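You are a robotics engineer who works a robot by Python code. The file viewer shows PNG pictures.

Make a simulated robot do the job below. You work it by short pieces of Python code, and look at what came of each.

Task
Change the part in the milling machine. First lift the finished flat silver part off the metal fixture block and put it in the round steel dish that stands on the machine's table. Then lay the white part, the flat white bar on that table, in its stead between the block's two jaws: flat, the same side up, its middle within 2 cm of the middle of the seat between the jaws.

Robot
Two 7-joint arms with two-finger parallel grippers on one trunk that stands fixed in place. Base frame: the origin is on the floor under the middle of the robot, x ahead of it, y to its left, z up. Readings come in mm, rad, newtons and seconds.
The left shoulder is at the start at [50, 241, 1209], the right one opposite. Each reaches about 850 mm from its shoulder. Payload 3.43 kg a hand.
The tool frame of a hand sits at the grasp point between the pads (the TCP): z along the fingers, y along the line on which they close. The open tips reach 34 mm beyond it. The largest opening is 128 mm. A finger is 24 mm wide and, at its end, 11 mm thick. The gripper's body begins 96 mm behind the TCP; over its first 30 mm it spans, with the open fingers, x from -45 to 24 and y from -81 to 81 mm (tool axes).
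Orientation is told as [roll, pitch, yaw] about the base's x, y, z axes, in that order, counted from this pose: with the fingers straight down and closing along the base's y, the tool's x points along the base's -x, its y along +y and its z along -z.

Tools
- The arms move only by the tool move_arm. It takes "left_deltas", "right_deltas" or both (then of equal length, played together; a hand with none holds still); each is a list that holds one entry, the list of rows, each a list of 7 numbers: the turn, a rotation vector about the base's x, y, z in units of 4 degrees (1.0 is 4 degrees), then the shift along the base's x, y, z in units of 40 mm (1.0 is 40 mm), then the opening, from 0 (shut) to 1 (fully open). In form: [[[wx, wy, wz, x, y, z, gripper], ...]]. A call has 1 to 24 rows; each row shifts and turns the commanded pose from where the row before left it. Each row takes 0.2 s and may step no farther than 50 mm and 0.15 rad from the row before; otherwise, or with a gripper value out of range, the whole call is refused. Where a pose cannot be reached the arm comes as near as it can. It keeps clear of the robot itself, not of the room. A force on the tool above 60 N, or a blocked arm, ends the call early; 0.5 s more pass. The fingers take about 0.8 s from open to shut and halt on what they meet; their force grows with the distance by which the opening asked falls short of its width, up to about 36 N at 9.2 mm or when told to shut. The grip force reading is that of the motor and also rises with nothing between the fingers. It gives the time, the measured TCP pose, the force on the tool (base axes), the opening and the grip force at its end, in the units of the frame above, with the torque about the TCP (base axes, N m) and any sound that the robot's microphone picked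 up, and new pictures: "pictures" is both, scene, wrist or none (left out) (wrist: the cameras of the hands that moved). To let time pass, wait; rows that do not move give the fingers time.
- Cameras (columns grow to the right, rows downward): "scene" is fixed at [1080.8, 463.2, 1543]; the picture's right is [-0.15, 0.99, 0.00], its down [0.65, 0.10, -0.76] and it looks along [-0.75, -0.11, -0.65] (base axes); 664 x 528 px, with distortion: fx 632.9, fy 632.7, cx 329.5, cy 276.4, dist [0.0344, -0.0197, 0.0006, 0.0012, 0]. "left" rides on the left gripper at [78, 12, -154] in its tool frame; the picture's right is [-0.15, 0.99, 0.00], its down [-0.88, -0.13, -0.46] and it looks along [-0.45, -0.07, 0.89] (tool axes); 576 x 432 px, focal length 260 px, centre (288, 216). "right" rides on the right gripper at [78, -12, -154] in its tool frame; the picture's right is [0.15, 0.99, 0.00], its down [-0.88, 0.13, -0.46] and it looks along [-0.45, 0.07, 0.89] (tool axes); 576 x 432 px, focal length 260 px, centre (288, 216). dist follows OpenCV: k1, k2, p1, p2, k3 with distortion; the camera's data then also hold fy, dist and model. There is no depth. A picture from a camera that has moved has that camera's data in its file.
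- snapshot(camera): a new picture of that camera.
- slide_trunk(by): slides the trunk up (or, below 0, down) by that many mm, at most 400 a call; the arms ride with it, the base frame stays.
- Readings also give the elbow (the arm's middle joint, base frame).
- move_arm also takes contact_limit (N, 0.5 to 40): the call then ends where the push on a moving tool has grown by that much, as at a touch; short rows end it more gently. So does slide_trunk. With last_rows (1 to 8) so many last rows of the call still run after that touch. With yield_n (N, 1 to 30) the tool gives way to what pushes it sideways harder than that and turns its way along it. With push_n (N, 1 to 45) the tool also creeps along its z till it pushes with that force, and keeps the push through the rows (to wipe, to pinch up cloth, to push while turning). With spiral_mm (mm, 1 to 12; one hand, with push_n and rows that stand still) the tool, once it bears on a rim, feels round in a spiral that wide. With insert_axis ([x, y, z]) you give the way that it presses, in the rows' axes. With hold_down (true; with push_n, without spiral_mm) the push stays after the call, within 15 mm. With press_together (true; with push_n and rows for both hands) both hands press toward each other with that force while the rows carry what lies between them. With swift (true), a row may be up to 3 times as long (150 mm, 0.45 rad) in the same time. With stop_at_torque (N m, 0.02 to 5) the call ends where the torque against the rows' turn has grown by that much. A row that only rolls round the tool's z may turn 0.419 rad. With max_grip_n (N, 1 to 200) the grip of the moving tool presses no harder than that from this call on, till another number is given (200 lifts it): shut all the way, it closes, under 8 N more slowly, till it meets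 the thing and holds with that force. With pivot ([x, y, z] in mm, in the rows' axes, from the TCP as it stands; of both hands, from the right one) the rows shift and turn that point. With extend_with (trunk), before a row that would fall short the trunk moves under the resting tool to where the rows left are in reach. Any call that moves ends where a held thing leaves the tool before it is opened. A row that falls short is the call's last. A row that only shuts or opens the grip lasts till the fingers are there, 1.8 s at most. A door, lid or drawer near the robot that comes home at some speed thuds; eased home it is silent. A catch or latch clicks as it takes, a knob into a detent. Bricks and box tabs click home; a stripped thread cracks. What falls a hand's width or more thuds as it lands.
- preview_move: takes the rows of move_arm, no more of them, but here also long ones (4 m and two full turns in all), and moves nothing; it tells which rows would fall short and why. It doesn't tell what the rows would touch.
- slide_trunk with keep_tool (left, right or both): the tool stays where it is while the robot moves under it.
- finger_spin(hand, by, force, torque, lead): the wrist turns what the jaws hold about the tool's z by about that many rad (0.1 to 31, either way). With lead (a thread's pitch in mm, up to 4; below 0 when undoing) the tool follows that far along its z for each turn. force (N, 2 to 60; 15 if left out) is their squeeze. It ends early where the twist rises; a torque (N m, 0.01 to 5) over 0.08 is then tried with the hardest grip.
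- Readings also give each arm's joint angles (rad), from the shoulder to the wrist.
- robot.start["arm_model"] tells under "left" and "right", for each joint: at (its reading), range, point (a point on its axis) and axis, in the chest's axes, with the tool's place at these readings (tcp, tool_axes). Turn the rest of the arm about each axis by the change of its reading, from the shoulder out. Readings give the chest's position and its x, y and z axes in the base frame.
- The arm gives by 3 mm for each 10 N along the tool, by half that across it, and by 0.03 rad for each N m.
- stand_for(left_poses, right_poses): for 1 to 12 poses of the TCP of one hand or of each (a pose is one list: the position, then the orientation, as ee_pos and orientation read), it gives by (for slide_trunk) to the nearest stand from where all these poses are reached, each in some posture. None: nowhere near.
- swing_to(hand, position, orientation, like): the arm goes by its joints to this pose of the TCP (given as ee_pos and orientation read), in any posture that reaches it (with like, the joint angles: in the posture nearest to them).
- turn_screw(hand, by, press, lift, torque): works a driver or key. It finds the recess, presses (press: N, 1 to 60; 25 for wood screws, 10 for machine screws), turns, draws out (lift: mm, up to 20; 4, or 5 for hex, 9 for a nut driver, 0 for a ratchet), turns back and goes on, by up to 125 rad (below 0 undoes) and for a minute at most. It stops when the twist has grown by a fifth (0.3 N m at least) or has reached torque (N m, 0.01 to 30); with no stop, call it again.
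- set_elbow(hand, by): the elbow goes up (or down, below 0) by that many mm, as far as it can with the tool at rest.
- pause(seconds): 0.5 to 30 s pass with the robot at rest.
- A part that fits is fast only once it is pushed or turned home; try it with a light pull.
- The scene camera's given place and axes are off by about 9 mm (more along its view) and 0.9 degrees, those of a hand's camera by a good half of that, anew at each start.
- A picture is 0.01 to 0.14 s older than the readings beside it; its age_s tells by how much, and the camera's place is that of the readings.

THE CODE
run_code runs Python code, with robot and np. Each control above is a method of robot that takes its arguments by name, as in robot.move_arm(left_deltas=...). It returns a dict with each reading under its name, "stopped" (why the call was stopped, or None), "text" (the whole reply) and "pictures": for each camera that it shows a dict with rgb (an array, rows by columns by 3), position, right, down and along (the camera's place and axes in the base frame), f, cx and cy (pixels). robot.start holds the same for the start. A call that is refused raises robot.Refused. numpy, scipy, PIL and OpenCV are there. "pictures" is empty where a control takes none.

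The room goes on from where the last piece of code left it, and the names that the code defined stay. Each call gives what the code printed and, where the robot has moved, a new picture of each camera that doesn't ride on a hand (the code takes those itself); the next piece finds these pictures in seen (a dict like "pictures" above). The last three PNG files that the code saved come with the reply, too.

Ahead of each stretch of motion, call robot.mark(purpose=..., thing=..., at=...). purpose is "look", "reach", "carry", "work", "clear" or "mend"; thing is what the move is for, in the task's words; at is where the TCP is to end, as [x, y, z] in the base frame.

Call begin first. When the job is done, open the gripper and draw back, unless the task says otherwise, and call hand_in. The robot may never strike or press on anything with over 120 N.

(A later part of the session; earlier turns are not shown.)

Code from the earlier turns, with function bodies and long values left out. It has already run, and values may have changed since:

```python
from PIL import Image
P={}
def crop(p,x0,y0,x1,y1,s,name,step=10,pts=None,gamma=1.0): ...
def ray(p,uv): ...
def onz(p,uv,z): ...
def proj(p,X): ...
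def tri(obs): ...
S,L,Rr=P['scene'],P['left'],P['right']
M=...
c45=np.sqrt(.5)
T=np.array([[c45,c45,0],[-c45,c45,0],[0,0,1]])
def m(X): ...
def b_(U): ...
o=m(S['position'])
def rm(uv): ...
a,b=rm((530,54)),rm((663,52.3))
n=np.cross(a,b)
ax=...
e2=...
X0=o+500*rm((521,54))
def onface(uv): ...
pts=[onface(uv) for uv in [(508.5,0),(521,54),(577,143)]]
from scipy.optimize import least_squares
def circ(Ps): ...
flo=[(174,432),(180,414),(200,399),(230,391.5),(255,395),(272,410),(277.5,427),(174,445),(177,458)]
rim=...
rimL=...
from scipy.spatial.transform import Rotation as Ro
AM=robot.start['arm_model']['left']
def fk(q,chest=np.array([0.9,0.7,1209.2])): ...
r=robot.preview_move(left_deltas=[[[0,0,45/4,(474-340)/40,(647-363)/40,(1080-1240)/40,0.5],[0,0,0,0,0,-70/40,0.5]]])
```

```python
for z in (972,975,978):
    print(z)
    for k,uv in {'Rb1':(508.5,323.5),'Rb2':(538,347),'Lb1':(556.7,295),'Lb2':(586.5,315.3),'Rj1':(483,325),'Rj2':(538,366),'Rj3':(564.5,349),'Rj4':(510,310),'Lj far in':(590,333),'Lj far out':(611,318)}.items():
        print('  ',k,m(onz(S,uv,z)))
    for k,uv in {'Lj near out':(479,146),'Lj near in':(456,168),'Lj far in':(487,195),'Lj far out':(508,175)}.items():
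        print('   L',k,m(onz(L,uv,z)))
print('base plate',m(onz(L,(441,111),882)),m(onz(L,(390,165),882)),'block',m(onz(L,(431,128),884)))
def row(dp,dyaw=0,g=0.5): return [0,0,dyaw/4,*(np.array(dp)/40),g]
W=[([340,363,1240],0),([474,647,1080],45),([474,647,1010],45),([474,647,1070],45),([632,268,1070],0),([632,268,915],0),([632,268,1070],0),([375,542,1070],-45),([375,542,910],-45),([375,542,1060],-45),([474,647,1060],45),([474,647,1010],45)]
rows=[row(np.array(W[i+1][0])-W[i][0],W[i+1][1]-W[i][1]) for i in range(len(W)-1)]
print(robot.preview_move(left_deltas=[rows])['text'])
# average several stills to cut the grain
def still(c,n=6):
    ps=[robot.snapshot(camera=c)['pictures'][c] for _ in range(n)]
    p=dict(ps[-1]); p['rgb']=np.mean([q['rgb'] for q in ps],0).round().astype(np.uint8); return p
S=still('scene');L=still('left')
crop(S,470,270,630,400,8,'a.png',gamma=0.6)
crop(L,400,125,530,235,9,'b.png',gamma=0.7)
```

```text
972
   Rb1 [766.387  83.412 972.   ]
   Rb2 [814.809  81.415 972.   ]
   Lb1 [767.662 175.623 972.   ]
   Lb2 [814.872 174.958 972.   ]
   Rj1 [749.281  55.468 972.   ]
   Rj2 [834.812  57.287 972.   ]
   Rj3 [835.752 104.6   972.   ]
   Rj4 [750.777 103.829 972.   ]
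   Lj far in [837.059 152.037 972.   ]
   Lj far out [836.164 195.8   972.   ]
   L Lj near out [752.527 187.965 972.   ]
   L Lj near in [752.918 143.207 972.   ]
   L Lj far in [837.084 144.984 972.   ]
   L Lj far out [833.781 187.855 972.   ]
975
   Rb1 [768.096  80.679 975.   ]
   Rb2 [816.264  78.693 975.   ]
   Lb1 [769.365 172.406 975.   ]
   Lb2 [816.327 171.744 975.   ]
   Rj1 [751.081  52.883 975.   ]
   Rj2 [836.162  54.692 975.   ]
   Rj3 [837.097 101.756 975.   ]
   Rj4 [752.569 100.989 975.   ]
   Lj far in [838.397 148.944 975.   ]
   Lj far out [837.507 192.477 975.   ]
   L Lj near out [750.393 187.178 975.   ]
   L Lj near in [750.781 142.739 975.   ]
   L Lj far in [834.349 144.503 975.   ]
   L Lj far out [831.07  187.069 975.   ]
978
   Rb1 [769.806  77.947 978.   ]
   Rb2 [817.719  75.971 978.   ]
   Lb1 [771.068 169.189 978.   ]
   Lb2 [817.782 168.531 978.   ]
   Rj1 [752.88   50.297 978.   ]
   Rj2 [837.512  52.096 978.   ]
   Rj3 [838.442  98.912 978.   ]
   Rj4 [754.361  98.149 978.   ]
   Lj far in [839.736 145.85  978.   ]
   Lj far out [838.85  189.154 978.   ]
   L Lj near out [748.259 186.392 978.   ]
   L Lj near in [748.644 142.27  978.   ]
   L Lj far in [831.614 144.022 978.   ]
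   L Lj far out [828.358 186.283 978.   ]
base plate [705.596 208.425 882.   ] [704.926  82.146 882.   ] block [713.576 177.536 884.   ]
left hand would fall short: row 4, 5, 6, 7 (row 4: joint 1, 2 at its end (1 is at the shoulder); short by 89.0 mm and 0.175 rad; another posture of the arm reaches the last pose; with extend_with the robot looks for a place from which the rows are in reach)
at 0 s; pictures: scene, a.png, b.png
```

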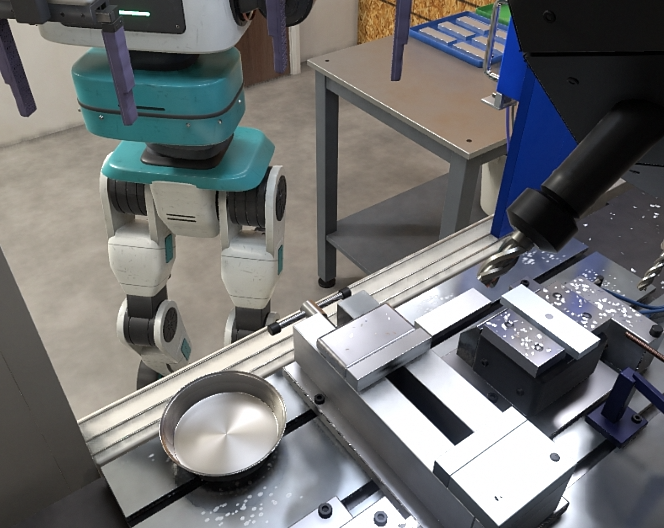

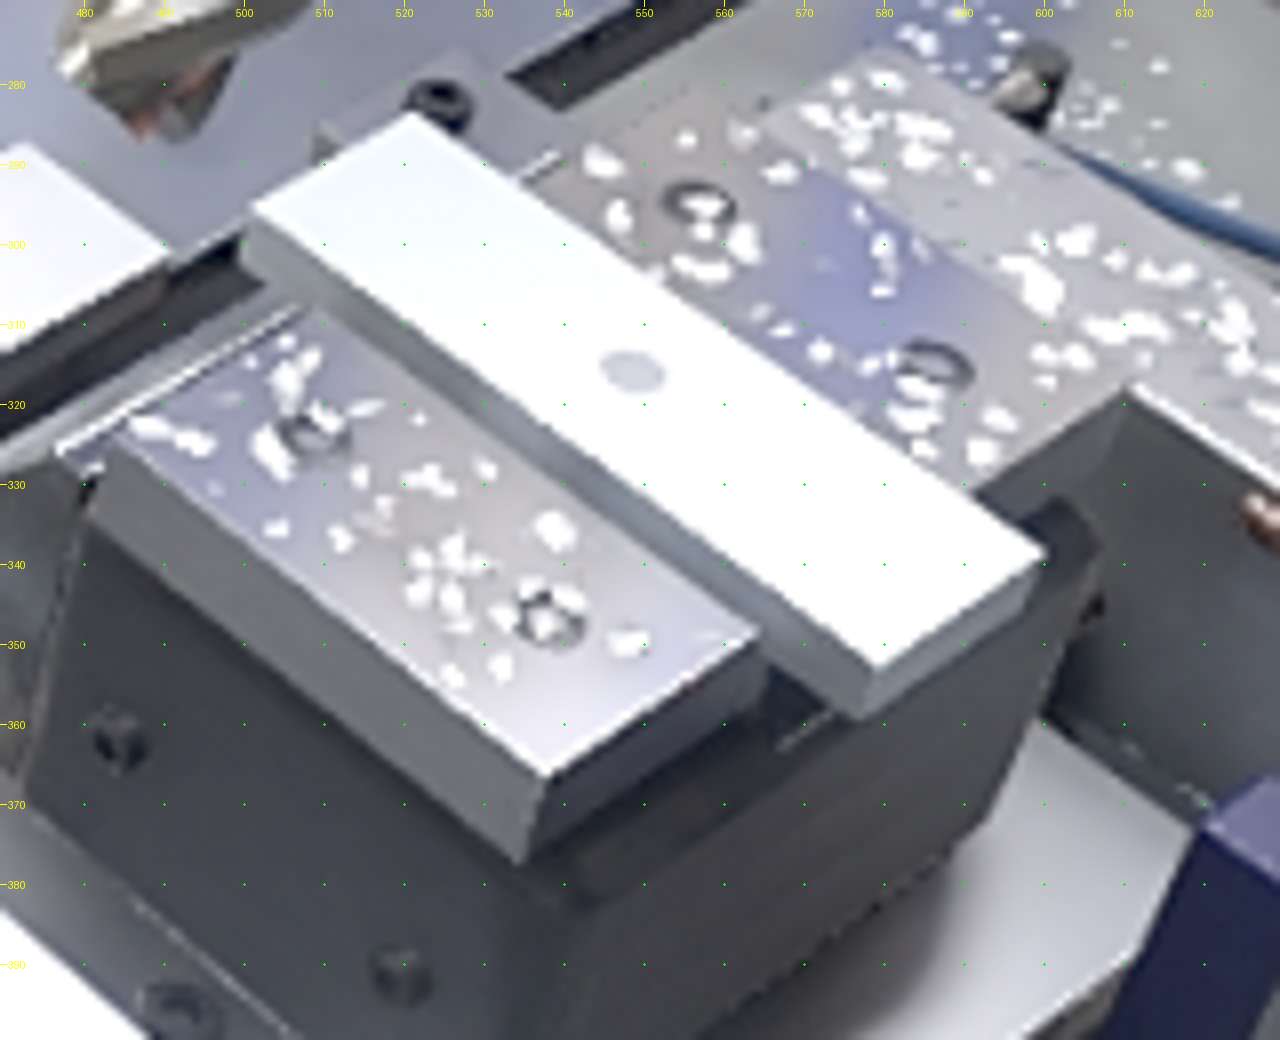

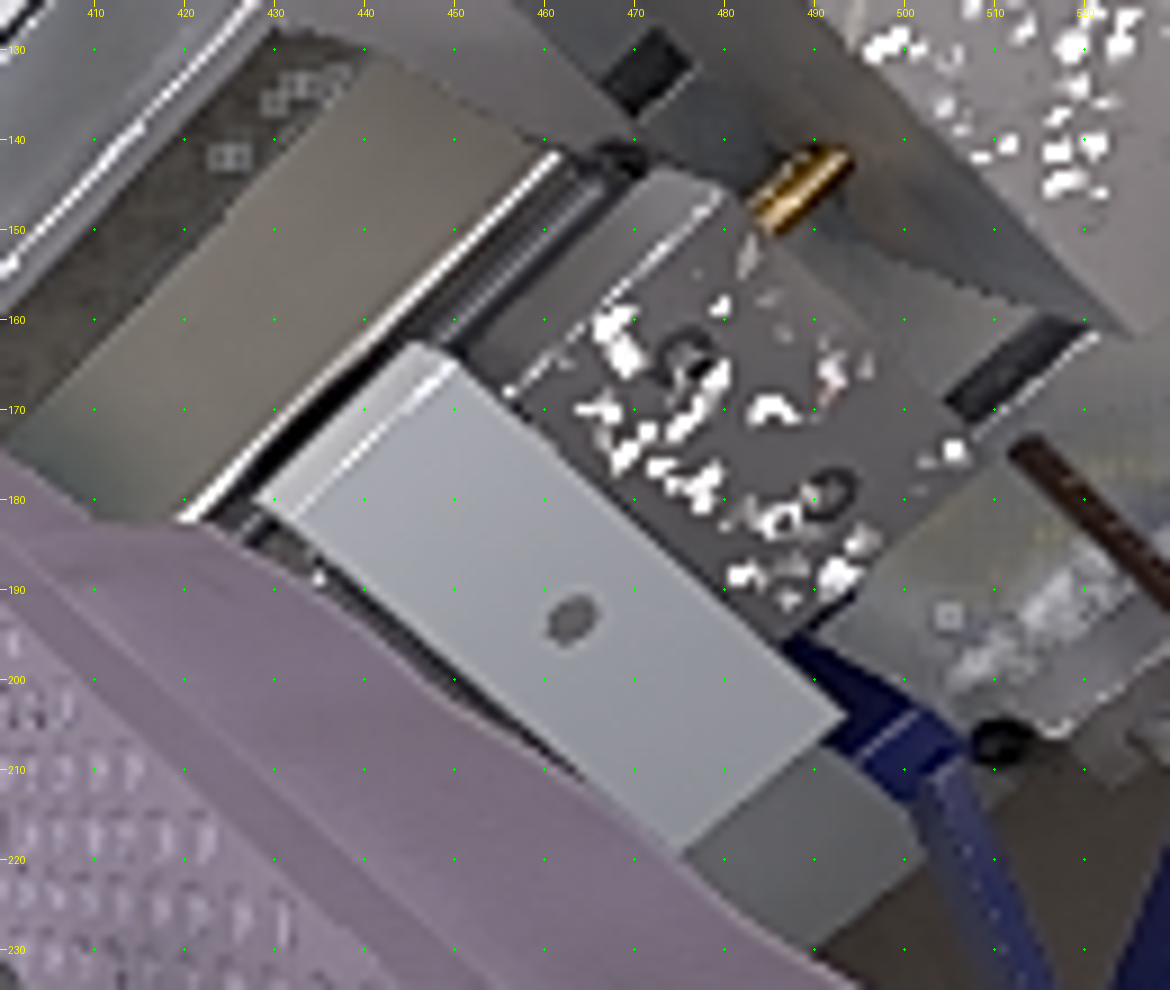

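```python
R0=np.diag([-1.,1,-1])
def Rot(yaw,tilt): # fingers lean forward by tilt, heading yaw
    return Ro.from_euler('xyz',[0,-tilt,yaw],degrees=True)
def tcp_from_corner(C,yaw,tilt):
    # C: midpoint between the lowest (rear) corners of the two finger tips
    Rt=Rot(yaw,tilt).as_matrix()@R0
    return np.array(C,float)-Rt@np.array([12,0,34.])
def longrows(W):
    rows=[]
    for (p0,r0),(p1,r1) in zip(W[:-1],W[1:]):
        rows.append([*(np.degrees((r1*r0.inv()).as_rotvec())/4),*((np.array(p1)-p0)/40),0.5])
    return rows
def head(y): return np.array([np.cos(np.radians(y)),np.sin(np.radians(y)),0])
p_start=np.array(robot.start['left_ee_pos'])
for dz in (100,150,200):
  for tilt in (15,20,25,30):
    for yaw in (-25,):
        up=np.array([0,0,dz]); off=12
        g=tcp_from_corner(np.array([474,647,978])-off*head(45),45,tilt)+up
        d=tcp_from_corner(np.array([633,268,884])-off*head(yaw),yaw,tilt)+up
        Z=np.array([0,0,1.])
        W=[(p_start,Rot(0,0)),(g+60*Z,Rot(45,tilt)),(g,Rot(45,tilt)),(g+50*Z,Rot(45,tilt)),(d+144*Z,Rot(yaw,tilt)),(d+60*Z,Rot(yaw,tilt)),(d,Rot(yaw,tilt))]
        print(dz,tilt,yaw,robot.preview_move(left_deltas=[longrows(W)])['text'][:150])
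```

```text
100 15 -25 every row is in reach
100 20 -25 every row is in reach
100 25 -25 every row is in reach
100 30 -25 every row is in reach
150 15 -25 left hand would fall short: row 4 (row 4: joint 1, 2 at its end (1 is at the shoulder); short by 25.0 mm and 0.07 rad; another posture of the arm reac
150 20 -25 every row is in reach
150 25 -25 every row is in reach
150 30 -25 every row is in reach
200 15 -25 left hand would fall short: row 4, 5 (row 4: joint 2 at its end (1 is at the shoulder); short by 71.0 mm and 0.227 rad; another posture of the arm rea
200 20 -25 left hand would fall short: row 4 (row 4: joint 2 at its end (1 is at the shoulder); short by 23.0 mm and 0.07 rad; another posture of the arm reaches
200 25 -25 every row is in reach
200 30 -25 every row is in reach
at 0 s; pictures: scene
```

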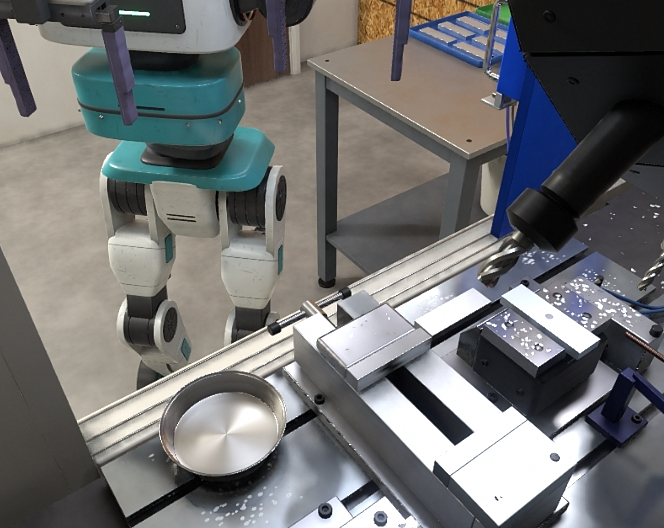

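```python
Z=np.array([0,0,1.])
for dz in (0,50,80,100,120):
  for tilt in (10,13,16,20):
    out=[]
    for extra in (0,15):
        yaw=-25
        up=np.array([0,0,dz]); off=10
        g=tcp_from_corner(np.array([474,647,978])-off*head(45),45,tilt)+up
        d=tcp_from_corner(np.array([633,268,884])+(extra-off)*head(yaw),yaw,tilt)+up
        W=[(p_start,Rot(0,0)),(g+60*Z,Rot(45,tilt)),(g,Rot(45,tilt)),(g+50*Z,Rot(45,tilt)),(d+134*Z,Rot(yaw,tilt)),(d+60*Z,Rot(yaw,tilt)),(d,Rot(yaw,tilt))]
        t=robot.preview_move(left_deltas=[longrows(W)])['text']
        out.append(t.replace('left hand would fall short: ','').replace(' (1 is at the shoulder)','')[:75])
    print(dz,tilt,out)
def elbow_opts(p,R,dz):
    ch=np.array([0.9,0.7,1209.2-dz]); lo,hi=np.array(AM['range']).T
    Rt=R.as_matrix()@R0; res=[]
    for q1 in np.arange(-1.15,0.3,0.15):
        def f(x):
            t,Rm,_=fk([q1,*x],ch); return np.r_[t-p,200*Ro.from_matrix(Rm@Rt.T).as_rotvec()]
        s=least_squares(f,AM['at'][1:],bounds=(lo[1:],hi[1:]))
        if s.cost<1: res.append((np.r_[q1,s.x].round(2),m(fk([q1,*s.x],ch)[2][3]).round()))
    return res
for name,C,yaw in [('fix',[467,640,978],45),('dish hi',[624,272,1020],-25),('dish',[624,272,884],-25),('bar',[368,549,877],-45),('bar hi',[368,549,1020],-45)]:
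    print(name)
    for x in elbow_opts(tcp_from_corner(C,yaw,16),Rot(yaw,16),100): print('  ',*x)
```

```text
0 10 ['row 4, 5, 6 (row 4: joint 1, 2 at its end; short by 17.0 mm and 0.052 rad; ', 'row 4, 5, 6 (row 4: joint 1, 2 at its end; short by 38.0 mm and 0.105 rad; ']
0 13 ['row 5, 6 (row 5: joint 1, 2 at its end; short by 38.0 mm and 0.0 rad; anoth', 'row 4, 5, 6 (row 4: joint 1, 2 at its end; short by 18.0 mm and 0.052 rad; ']
0 16 ['row 6 (row 6: joint 1, 2 at its end; short by 51.0 mm and 0.0 rad; another ', 'row 5, 6 (row 5: joint 1, 2 at its end; short by 50.0 mm and 0.0 rad; anoth']
0 20 ['row 6 (row 6: joint 1, 2 at its end; short by 18.0 mm and 0.0 rad; another ', 'row 6 (row 6: joint 1, 2 at its end; short by 49.0 mm and 0.0 rad; another ']
50 10 ['row 4, 5, 6 (row 4: joint 1, 2 at its end; short by 17.0 mm and 0.052 rad; ', 'row 4, 5, 6 (row 4: joint 1, 2 at its end; short by 40.0 mm and 0.122 rad; ']
50 13 ['row 6 (row 6: joint 1, 2 at its end; short by 41.0 mm and 0.0 rad; another ', 'row 4, 5, 6 (row 4: joint 1, 2 at its end; short by 19.0 mm and 0.052 rad; ']
50 16 ['row 6 (row 6: joint 1, 2 at its end; short by 7.0 mm and 0.0 rad; another p', 'row 6 (row 6: joint 1, 2 at its end; short by 51.0 mm and 0.0 rad; another ']
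50 20 ['every row is in reach', 'every row is in reach']
80 10 ['row 4, 5, 6 (row 4: joint 1, 2 at its end; short by 23.0 mm and 0.07 rad; a', 'row 4, 5, 6 (row 4: joint 1, 2 at its end; short by 46.0 mm and 0.14 rad; a']
80 13 ['row 6 (row 6: joint 1, 2 at its end; short by 20.0 mm and 0.0 rad; another ', 'row 4, 5, 6 (row 4: joint 1, 2 at its end; short by 23.0 mm and 0.07 rad; a']
80 16 ['every row is in reach', 'row 6 (row 6: joint 1, 2 at its end; short by 29.0 mm and 0.0 rad; another ']
80 20 ['every row is in reach', 'every row is in reach']
100 10 ['row 4, 5, 6 (row 4: joint 1, 2 at its end; short by 32.0 mm and 0.105 rad; ', 'row 4, 5, 6 (row 4: joint 1, 2 at its end; short by 57.0 mm and 0.175 rad; ']
100 13 ['row 4, 6 (row 4: joint 1, 2 at its end; short by 9.0 mm and 0.017 rad; anot', 'row 4, 5, 6 (row 4: joint 1, 2 at its end; short by 31.0 mm and 0.087 rad; ']
100 16 ['every row is in reach', 'row 4, 6 (row 4: joint 1, 2 at its end; short by 9.0 mm and 0.017 rad; anot']
100 20 ['every row is in reach', 'every row is in reach']
120 10 ['row 4, 5, 6 (row 4: joint 1, 2 at its end; short by 41.0 mm and 0.122 rad; ', 'row 4, 5, 6 (row 4: joint 1, 2 at its end; short by 68.0 mm and 0.209 rad; ']
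120 13 ['row 4 (row 4: joint 1, 2 at its end; short by 17.0 mm and 0.052 rad; anothe', 'row 4, 5, 6 (row 4: joint 1, 2 at its end; short by 41.0 mm and 0.122 rad; ']
120 16 ['every row is in reach', 'row 4 (row 4: joint 1, 2 at its end; short by 17.0 mm and 0.052 rad; anothe']
120 20 ['every row is in reach', 'every row is in reach']
fix
   [-1.15  1.83  1.46  1.18  1.39 -1.66  0.61] [ 480.  278. 1148.]
   [-1.    1.84  1.25  1.18  1.45 -1.62  0.62] [ 477.  280. 1159.]
   [-0.85  1.86  1.04  1.18  1.52 -1.57  0.62] [ 474.  281. 1171.]
   [-0.7   1.9   0.81  1.18  1.6  -1.51  0.62] [ 470.  281. 1186.]
   [-0.55  1.96  0.54  1.18  1.73 -1.43  0.61] [ 464.  278. 1209.]
   [-0.4   2.22 -0.    1.18  2.16 -1.17  0.51] [ 447.  246. 1273.]
dish hi
   [-1.15  2.53  1.38  1.05  1.84 -1.51 -0.  ] [ 494.   78. 1214.]
   [-1.    2.57  1.06  1.07  2.07 -1.38 -0.05] [ 480.   80. 1247.]
dish
   [-1.15  2.52  0.93  1.24  2.02 -1.07  0.01] [ 498.   82. 1205.]
bar
   [-1.15  1.43  1.31  1.64  1.73 -1.54 -0.85] [ 411.  369. 1094.]
   [-1.    1.42  1.18  1.64  1.71 -1.57 -0.84] [ 411.  368. 1087.]
   [-0.85  1.41  1.06  1.64  1.69 -1.59 -0.84] [ 412.  367. 1080.]
   [-0.7   1.39  0.94  1.64  1.66 -1.63 -0.84] [ 413.  365. 1071.]
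   [-0.55  1.37  0.83  1.64  1.62 -1.66 -0.83] [ 414.  362. 1061.]
   [-0.4   1.33  0.73  1.64  1.58 -1.71 -0.83] [ 415.  357. 1048.]
   [-0.25  1.28  0.64  1.64  1.52 -1.78 -0.83] [ 417.  350. 1032.]
   [-0.1   1.22  0.58  1.64  1.44 -1.86 -0.84] [ 420.  338. 1011.]
   [ 0.05  1.13  0.55  1.64  1.33 -1.97 -0.86] [424. 319. 986.]
   [ 0.2   2.   -0.55  1.64  2.25 -1.09 -1.05] [ 405.  342. 1229.]
bar hi
   [-1.15  1.59  1.72  1.48  1.75 -1.95 -0.77] [ 441.  338. 1122.]
   [-1.    1.59  1.57  1.48  1.75 -1.94 -0.77] [ 441.  339. 1123.]
   [-0.85  1.59  1.41  1.48  1.76 -1.94 -0.77] [ 441.  339. 1124.]
   [-0.7   1.59  1.26  1.48  1.76 -1.94 -0.77] [ 440.  339. 1124.]
   [-0.55  1.59  1.11  1.48  1.76 -1.94 -0.77] [ 440.  340. 1125.]
   [-0.4   1.59  0.95  1.48  1.77 -1.93 -0.77] [ 440.  340. 1126.]
   [-0.25  1.6   0.8   1.48  1.77 -1.93 -0.77] [ 439.  340. 1127.]
   [-0.1   1.6   0.64  1.48  1.78 -1.92 -0.77] [ 439.  341. 1129.]
   [ 0.05  1.61  0.48  1.48  1.79 -1.91 -0.78] [ 438.  342. 1131.]
   [ 0.2   1.62  0.31  1.48  1.8  -1.89 -0.78] [ 436.  344. 1135.]
at 0 s; pictures: scene
```

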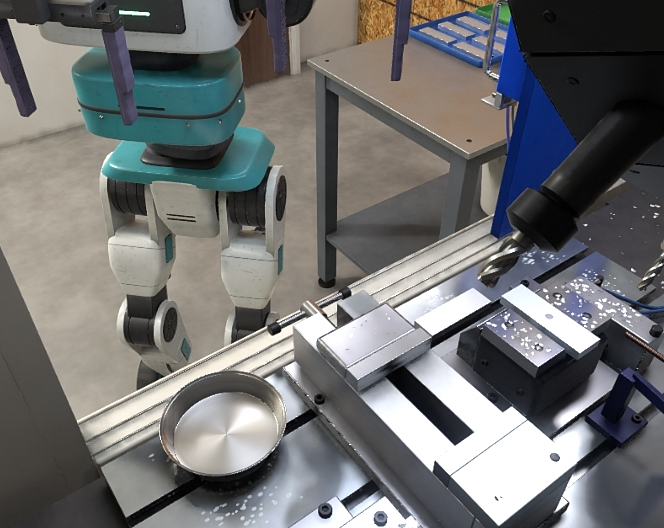

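```python
crop(S,460,0,560,130,8,'a.png',gamma=0.7)
crop(S,400,180,540,300,8,'b.png',gamma=0.9)
crop(L,290,0,470,130,7,'c.png',gamma=0.8)
def uzline(p,uv):
    o,d=ray(p,uv); o=m(o);d=m(d); return o[[0,2]],d[[0,2]]/np.linalg.norm(d[[0,2]])
def uz(obs):
    A=np.zeros((2,2));b=np.zeros(2)
    for p,uv in obs:
        o,d=uzline(p,uv);Mx=np.eye(2)-np.outer(d,d);A+=Mx;b+=Mx@o
    return np.linalg.solve(A,b)
print('sill outer',uz([(S,(480,220)),(L,(334,0))]))
print('sill outer',uz([(S,(200,360)),(L,(240,155))]))
```

```text
sill outer [440.124 803.72 ]
sill outer [451.49  813.988]
at 0 s; pictures: a.png, b.png, c.png
```

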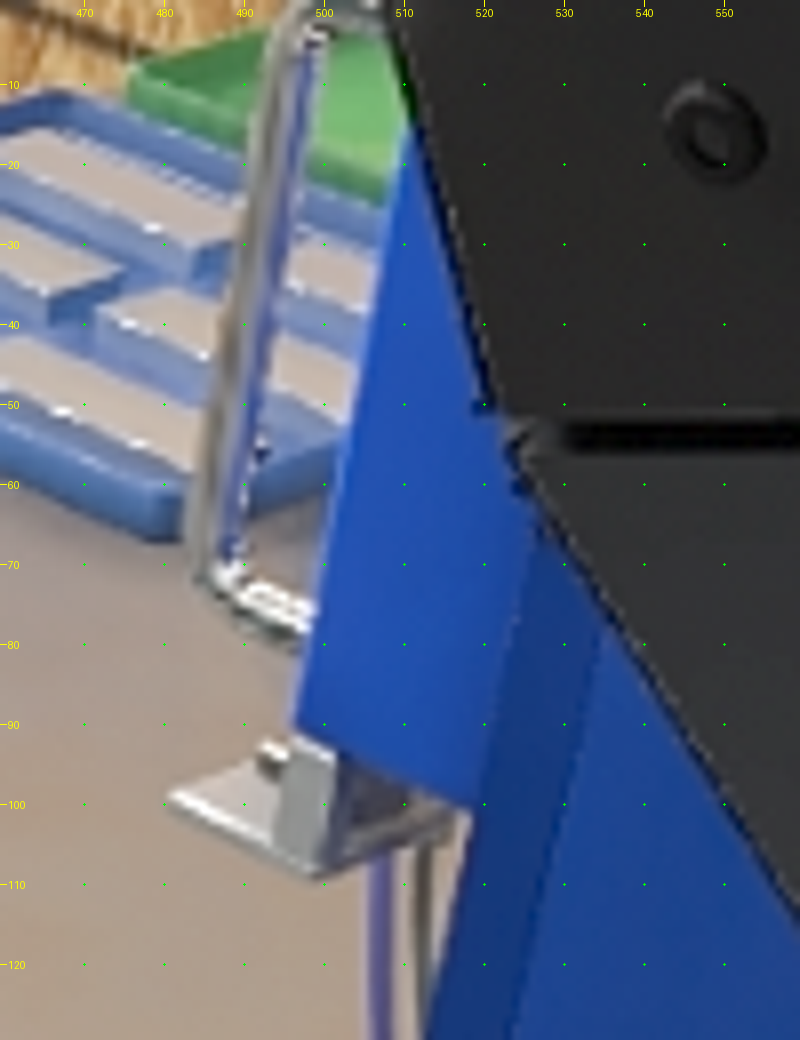

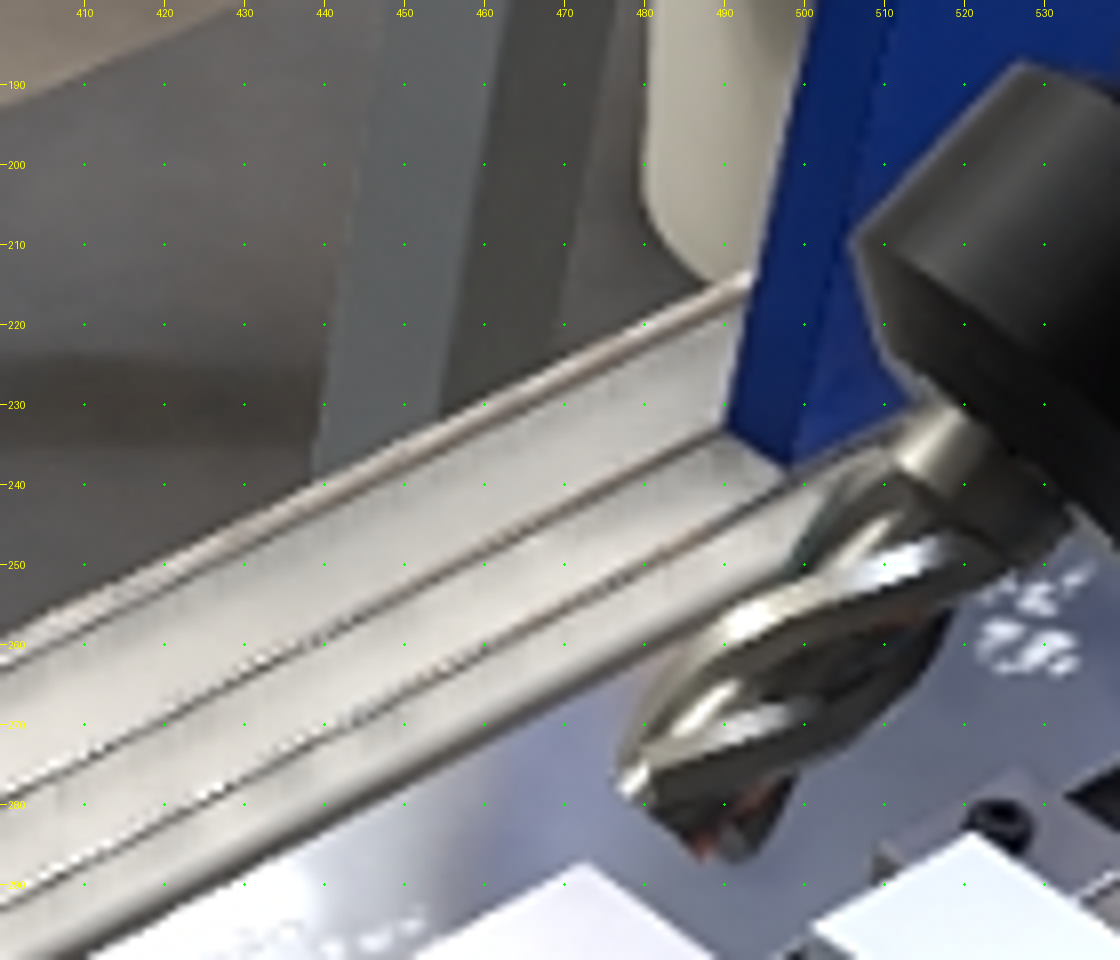

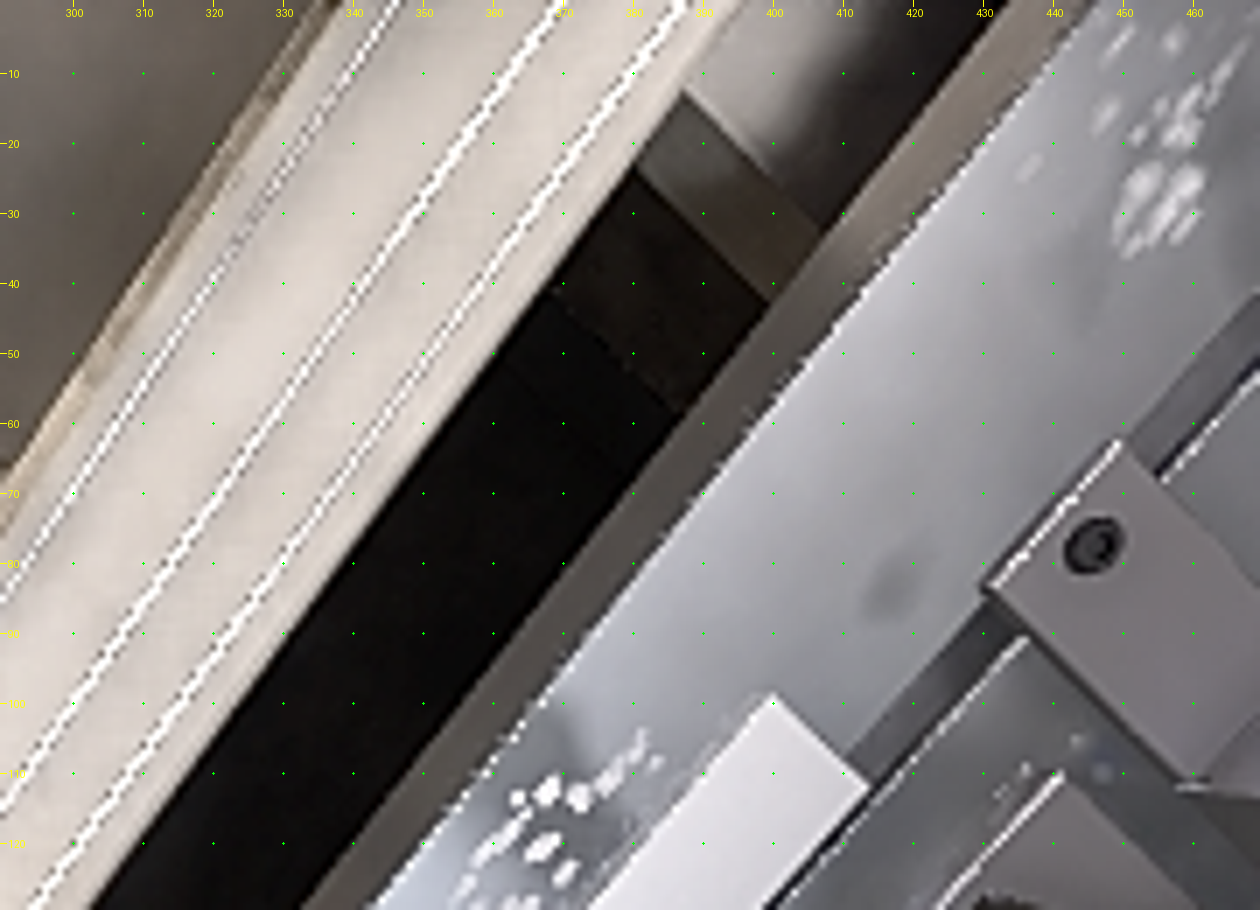

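```python
print(uz([(S,(480,221.5)),(L,(346,0))]),uz([(S,(480,238.5)),(L,(369,0))]),uz([(S,(480,249.5)),(L,(387,0))]))
for z in (815,825): print(m(onz(S,(490,233),z)),m(onz(S,(498,238),z)))
def onv(p,uv,v):
    o,d=ray(p,uv);o=m(o);d=m(d);return o+d*(v-o[1])/d[1]
for v in (380,420): print(v,'blue box',onv(S,(496,90),v),onv(S,(519,101),v),'handle',onv(S,(486,70),v),onv(S,(497,3),v),'bracket',onv(S,(481,99),v))
crop(L,350,150,430,230,12,'a.png',gamma=0.7)
crop(L,140,175,220,255,12,'b.png',gamma=0.7)
# finger tips in the tool frame
cam=dict(position=np.array([78,12,-154.]),f=259.9,cx=288.,cy=216.)
r0=robot.start
Rt=Ro.from_euler('xyz',r0['left_orientation']).as_matrix()@R0
cam['position']=Rt.T@(L['position']-r0['left_ee_pos'])
for k in ('right','down','along'): cam[k]=Rt.T@L[k]
print(cam)
def ony(uv,y):
    o,d=ray(cam,uv);return o+d*(y-o[1])/d[1]
print([ony(uv,64) for uv in [(372.5,165),(372.5,194)]],[ony(uv,-64) for uv in [(199.5,191),(207.5,218)]])
```

```text
[457.272 819.23 ] [489.954 812.81 ] [515.241 815.12 ]
[490.933 383.873 815.   ] [510.711 384.265 815.   ]
[499.186 372.602 825.   ] [518.692 372.988 825.   ]
380 blue box [ 446.798  380.    1086.547] [ 496.25   380.    1085.827] handle [ 418.912  380.    1111.334] [ 418.046  380.    1217.688] bracket [ 418.774  380.    1060.157]
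420 blue box [ 415.21   420.    1064.191] [ 467.084  420.    1063.436] handle [ 385.958  420.    1090.192] [ 385.049  420.    1201.756] bracket [ 385.813  420.    1036.509]
{'position': array([  74.865,   11.272, -153.737]), 'f': 259.9, 'cx': 288.0, 'cy': 216.0, 'right': array([-0.147,  0.989, -0.003]), 'down': array([-0.88 , -0.132, -0.455]), 'along': array([-0.451, -0.065,  0.89 ])}
[array([14.147, 64.   , 28.659]), array([-8.501, 64.   , 28.693])] [array([ 13.672, -64.   ,  27.346]), array([ -8.505, -64.   ,  25.9  ])]
at 0 s; pictures: a.png, b.png
```

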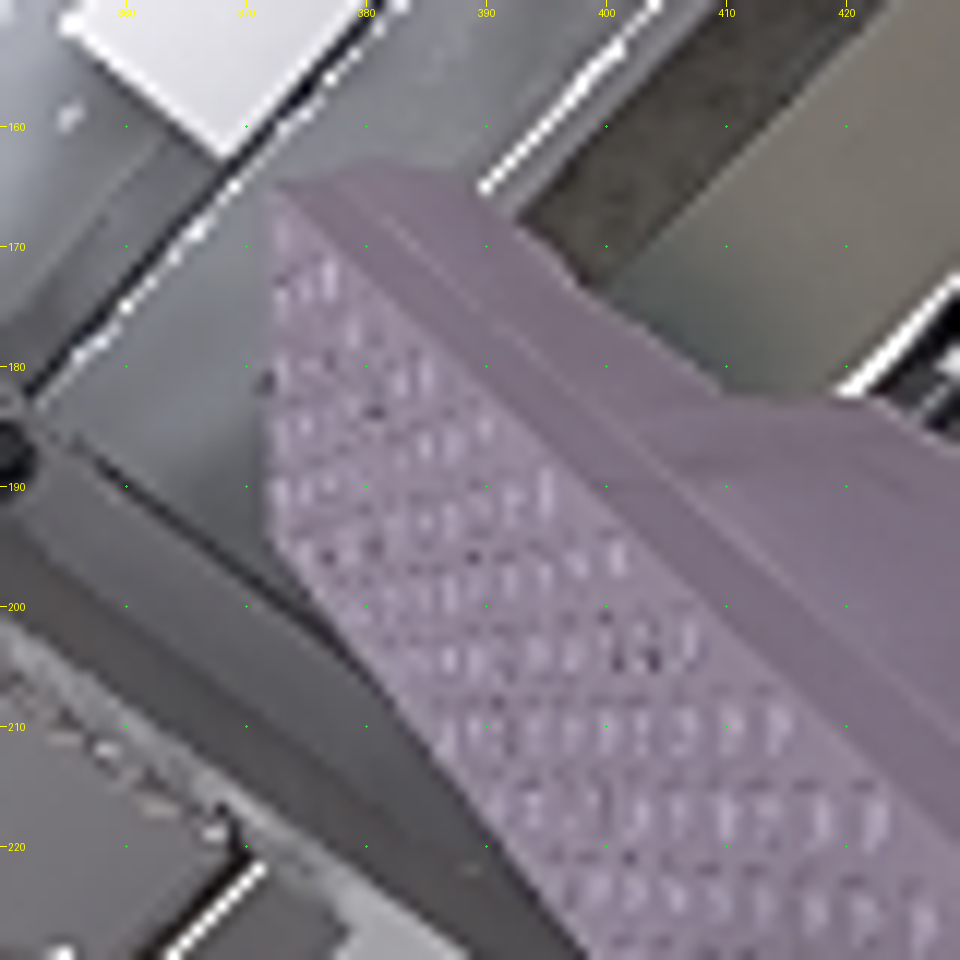

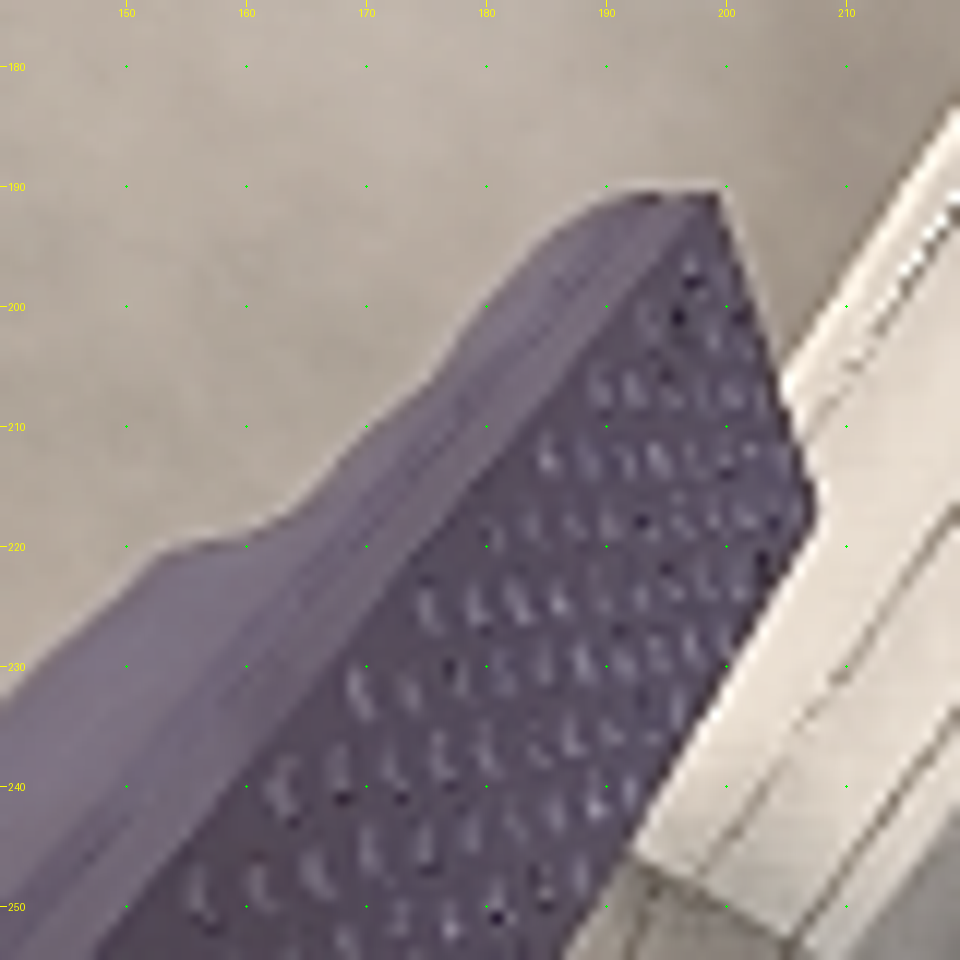

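```python
from scipy.spatial.transform import Slerp
from scipy.interpolate import BSpline
st=dict(robot.start)
def show(r):
    global st; st=r
    print('stop',r['stopped'],'t',r['t'],'pos',r['left_ee_pos'],'ori',np.degrees(r['left_orientation']).round(2),'F',r['left_ft_force'],'M',r['left_moment'],'open',r['left_opening'],'grip',r['left_grasp_force'])
    print('  q',r['left_joint angles'],'elbow uvz',m(r['left_elbow']).round(),'chest',r['chest position'])
    ex=[l for l in r['text'].splitlines() if not l.startswith(('left_','right_','t:','trunk','chest'))]
    if ex: print('  ',ex)
def cur(): return np.array(st['left_ee_pos'],float),Ro.from_euler('xyz',st['left_orientation'])
def path_rows(ctrl,R1,n,g0,g1=None,rot=(0,1),start=None):
    p0,Rc=cur() if start is None else start
    C=np.array([p0,*ctrl],float);k=min(2,len(C)-1)
    t=np.r_[[0]*k,np.linspace(0,1,len(C)-k+1),[1]*k]
    X=BSpline(t,C,k)(np.linspace(0,1,400));s=np.r_[0,np.cumsum(np.linalg.norm(np.diff(X,axis=0),axis=1))];s/=s[-1]
    a=np.linspace(0,1,n+1);a=0.75*(3*a**2-2*a**3)+0.25*a
    Ps=np.array([np.interp(a,s,X[:,i]) for i in range(3)]).T
    b=np.clip((a-rot[0])/(rot[1]-rot[0]),0,1)
    w=np.degrees((R1*Rc.inv()).as_rotvec())/4
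    g1=g0 if g1 is None else g1
    return [[*map(float,w*(b[i+1]-b[i])),*map(float,(Ps[i+1]-Ps[i])/40),float(g0+(g1-g0)*min(1,(i+1)/(0.7*n)))] for i in range(n)],Ps
TILT=20
hov=tcp_from_corner(np.array([474,647,1035])-12*head(45),45,TILT)
print(hov)
robot.mark(purpose='reach',thing='finished flat silver part',at=list(map(float,hov)))
V=[(L,dict(robot.start))]
show(robot.slide_trunk(by=-90))
V.append((still('left'),st)); S1=still('scene')
rows,Ps=path_rows([hov+[-25,-40,45],hov],Rot(45,TILT),13,1.0,0.45)
pv=robot.preview_move(left_deltas=[rows])['text'];print(pv)
if pv.startswith('every'):
    show(robot.move_arm(left_deltas=[rows]))
    V.append((still('left'),st)); S2=still('scene')
    Image.fromarray(V[-1][0]['rgb']).resize((1152,864),Image.LANCZOS).save('a.png')
```

```text
[ 465.266  638.266 1071.054]
stop None t 1.6 pos [339.7, 361.9, 1151.2] ori [-0.06 -0.06 -0.06] F [0.4, 0.3, 0.1] M [-0.03, 0.01, -0.01] open 127.9 grip 0.1
  q [0.002, 2.267, 0.414, 1.789, 2.349, -1.733, 0.436] elbow uvz [ 382.  288. 1325.] chest [-0.9, -1.7, 1118.5]
every row is in reach
stop None t 4.7 pos [465.7, 637.0, 1070.0] ori [  0.06 -19.82  44.86] F [-0.4, 0.2, -0.1] M [0.0, 0.03, -0.01] open 57.9 grip 0.1
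  q [-0.316, 2.117, 0.202, 1.215, 1.911, -1.323, 0.602] elbow uvz [ 443.  270. 1271.] chest [-0.8, -1.6, 1118.5]
   ["left joints allow a turn about the tool's z of: [3.665, -2.618]"]
at 5 s; pictures: scene, a.png
```

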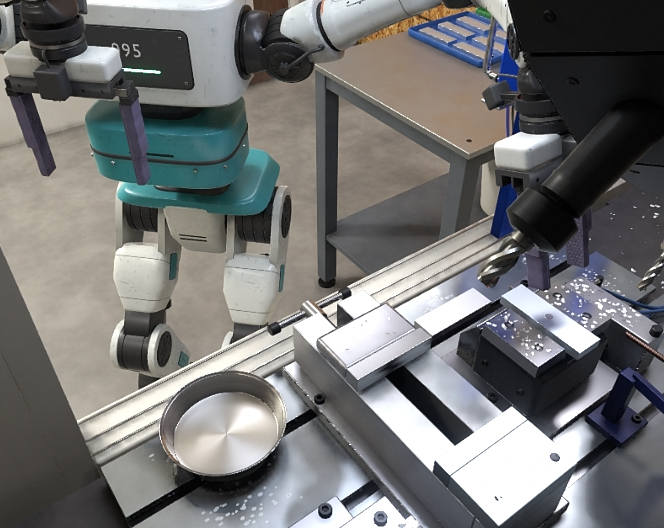

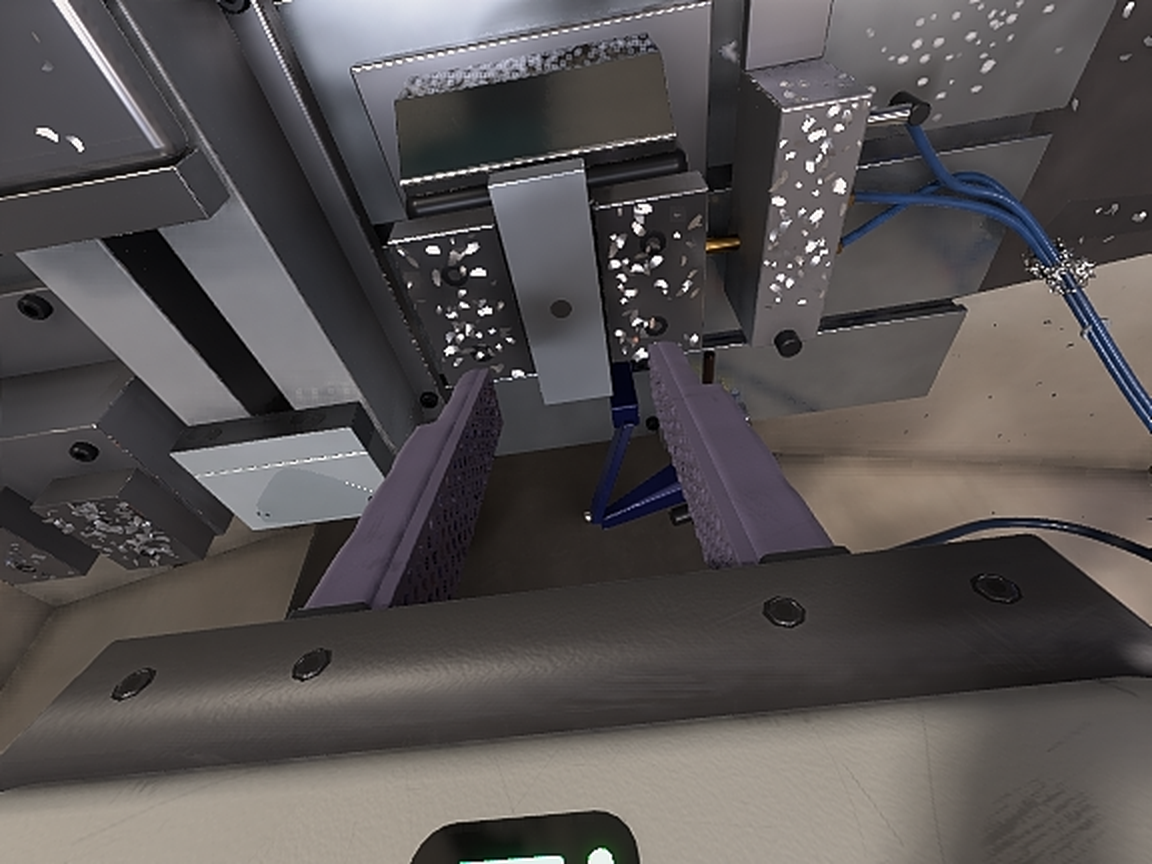

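```python
L2=V[2][0];L1=V[1][0]
crop(L2,180,65,370,225,7,'a.png',gamma=0.8)
crop(L1,340,60,576,270,6,'b.png',gamma=0.8)
crop(S2,490,220,620,330,9,'c.png',gamma=0.8)
for p,s in V:
    Rt=Ro.from_euler('xyz',s['left_orientation']).as_matrix()@R0
    print(Rt.T@(p['position']-s['left_ee_pos']),Rt.T@p['right'],Rt.T@p['down'],Rt.T@p['along'])
```

```text
[  74.865   11.272 -153.737] [-0.147  0.989 -0.003] [-0.88  -0.132 -0.455] [-0.451 -0.065  0.89 ]
[  75.659   12.271 -153.588] [-0.145  0.989 -0.   ] [-0.881 -0.13  -0.456] [-0.451 -0.066  0.89 ]
[  76.422   11.665 -152.335] [-0.147  0.989 -0.002] [-0.88  -0.132 -0.457] [-0.453 -0.066  0.889]
at 5 s; pictures: a.png, b.png, c.png
```

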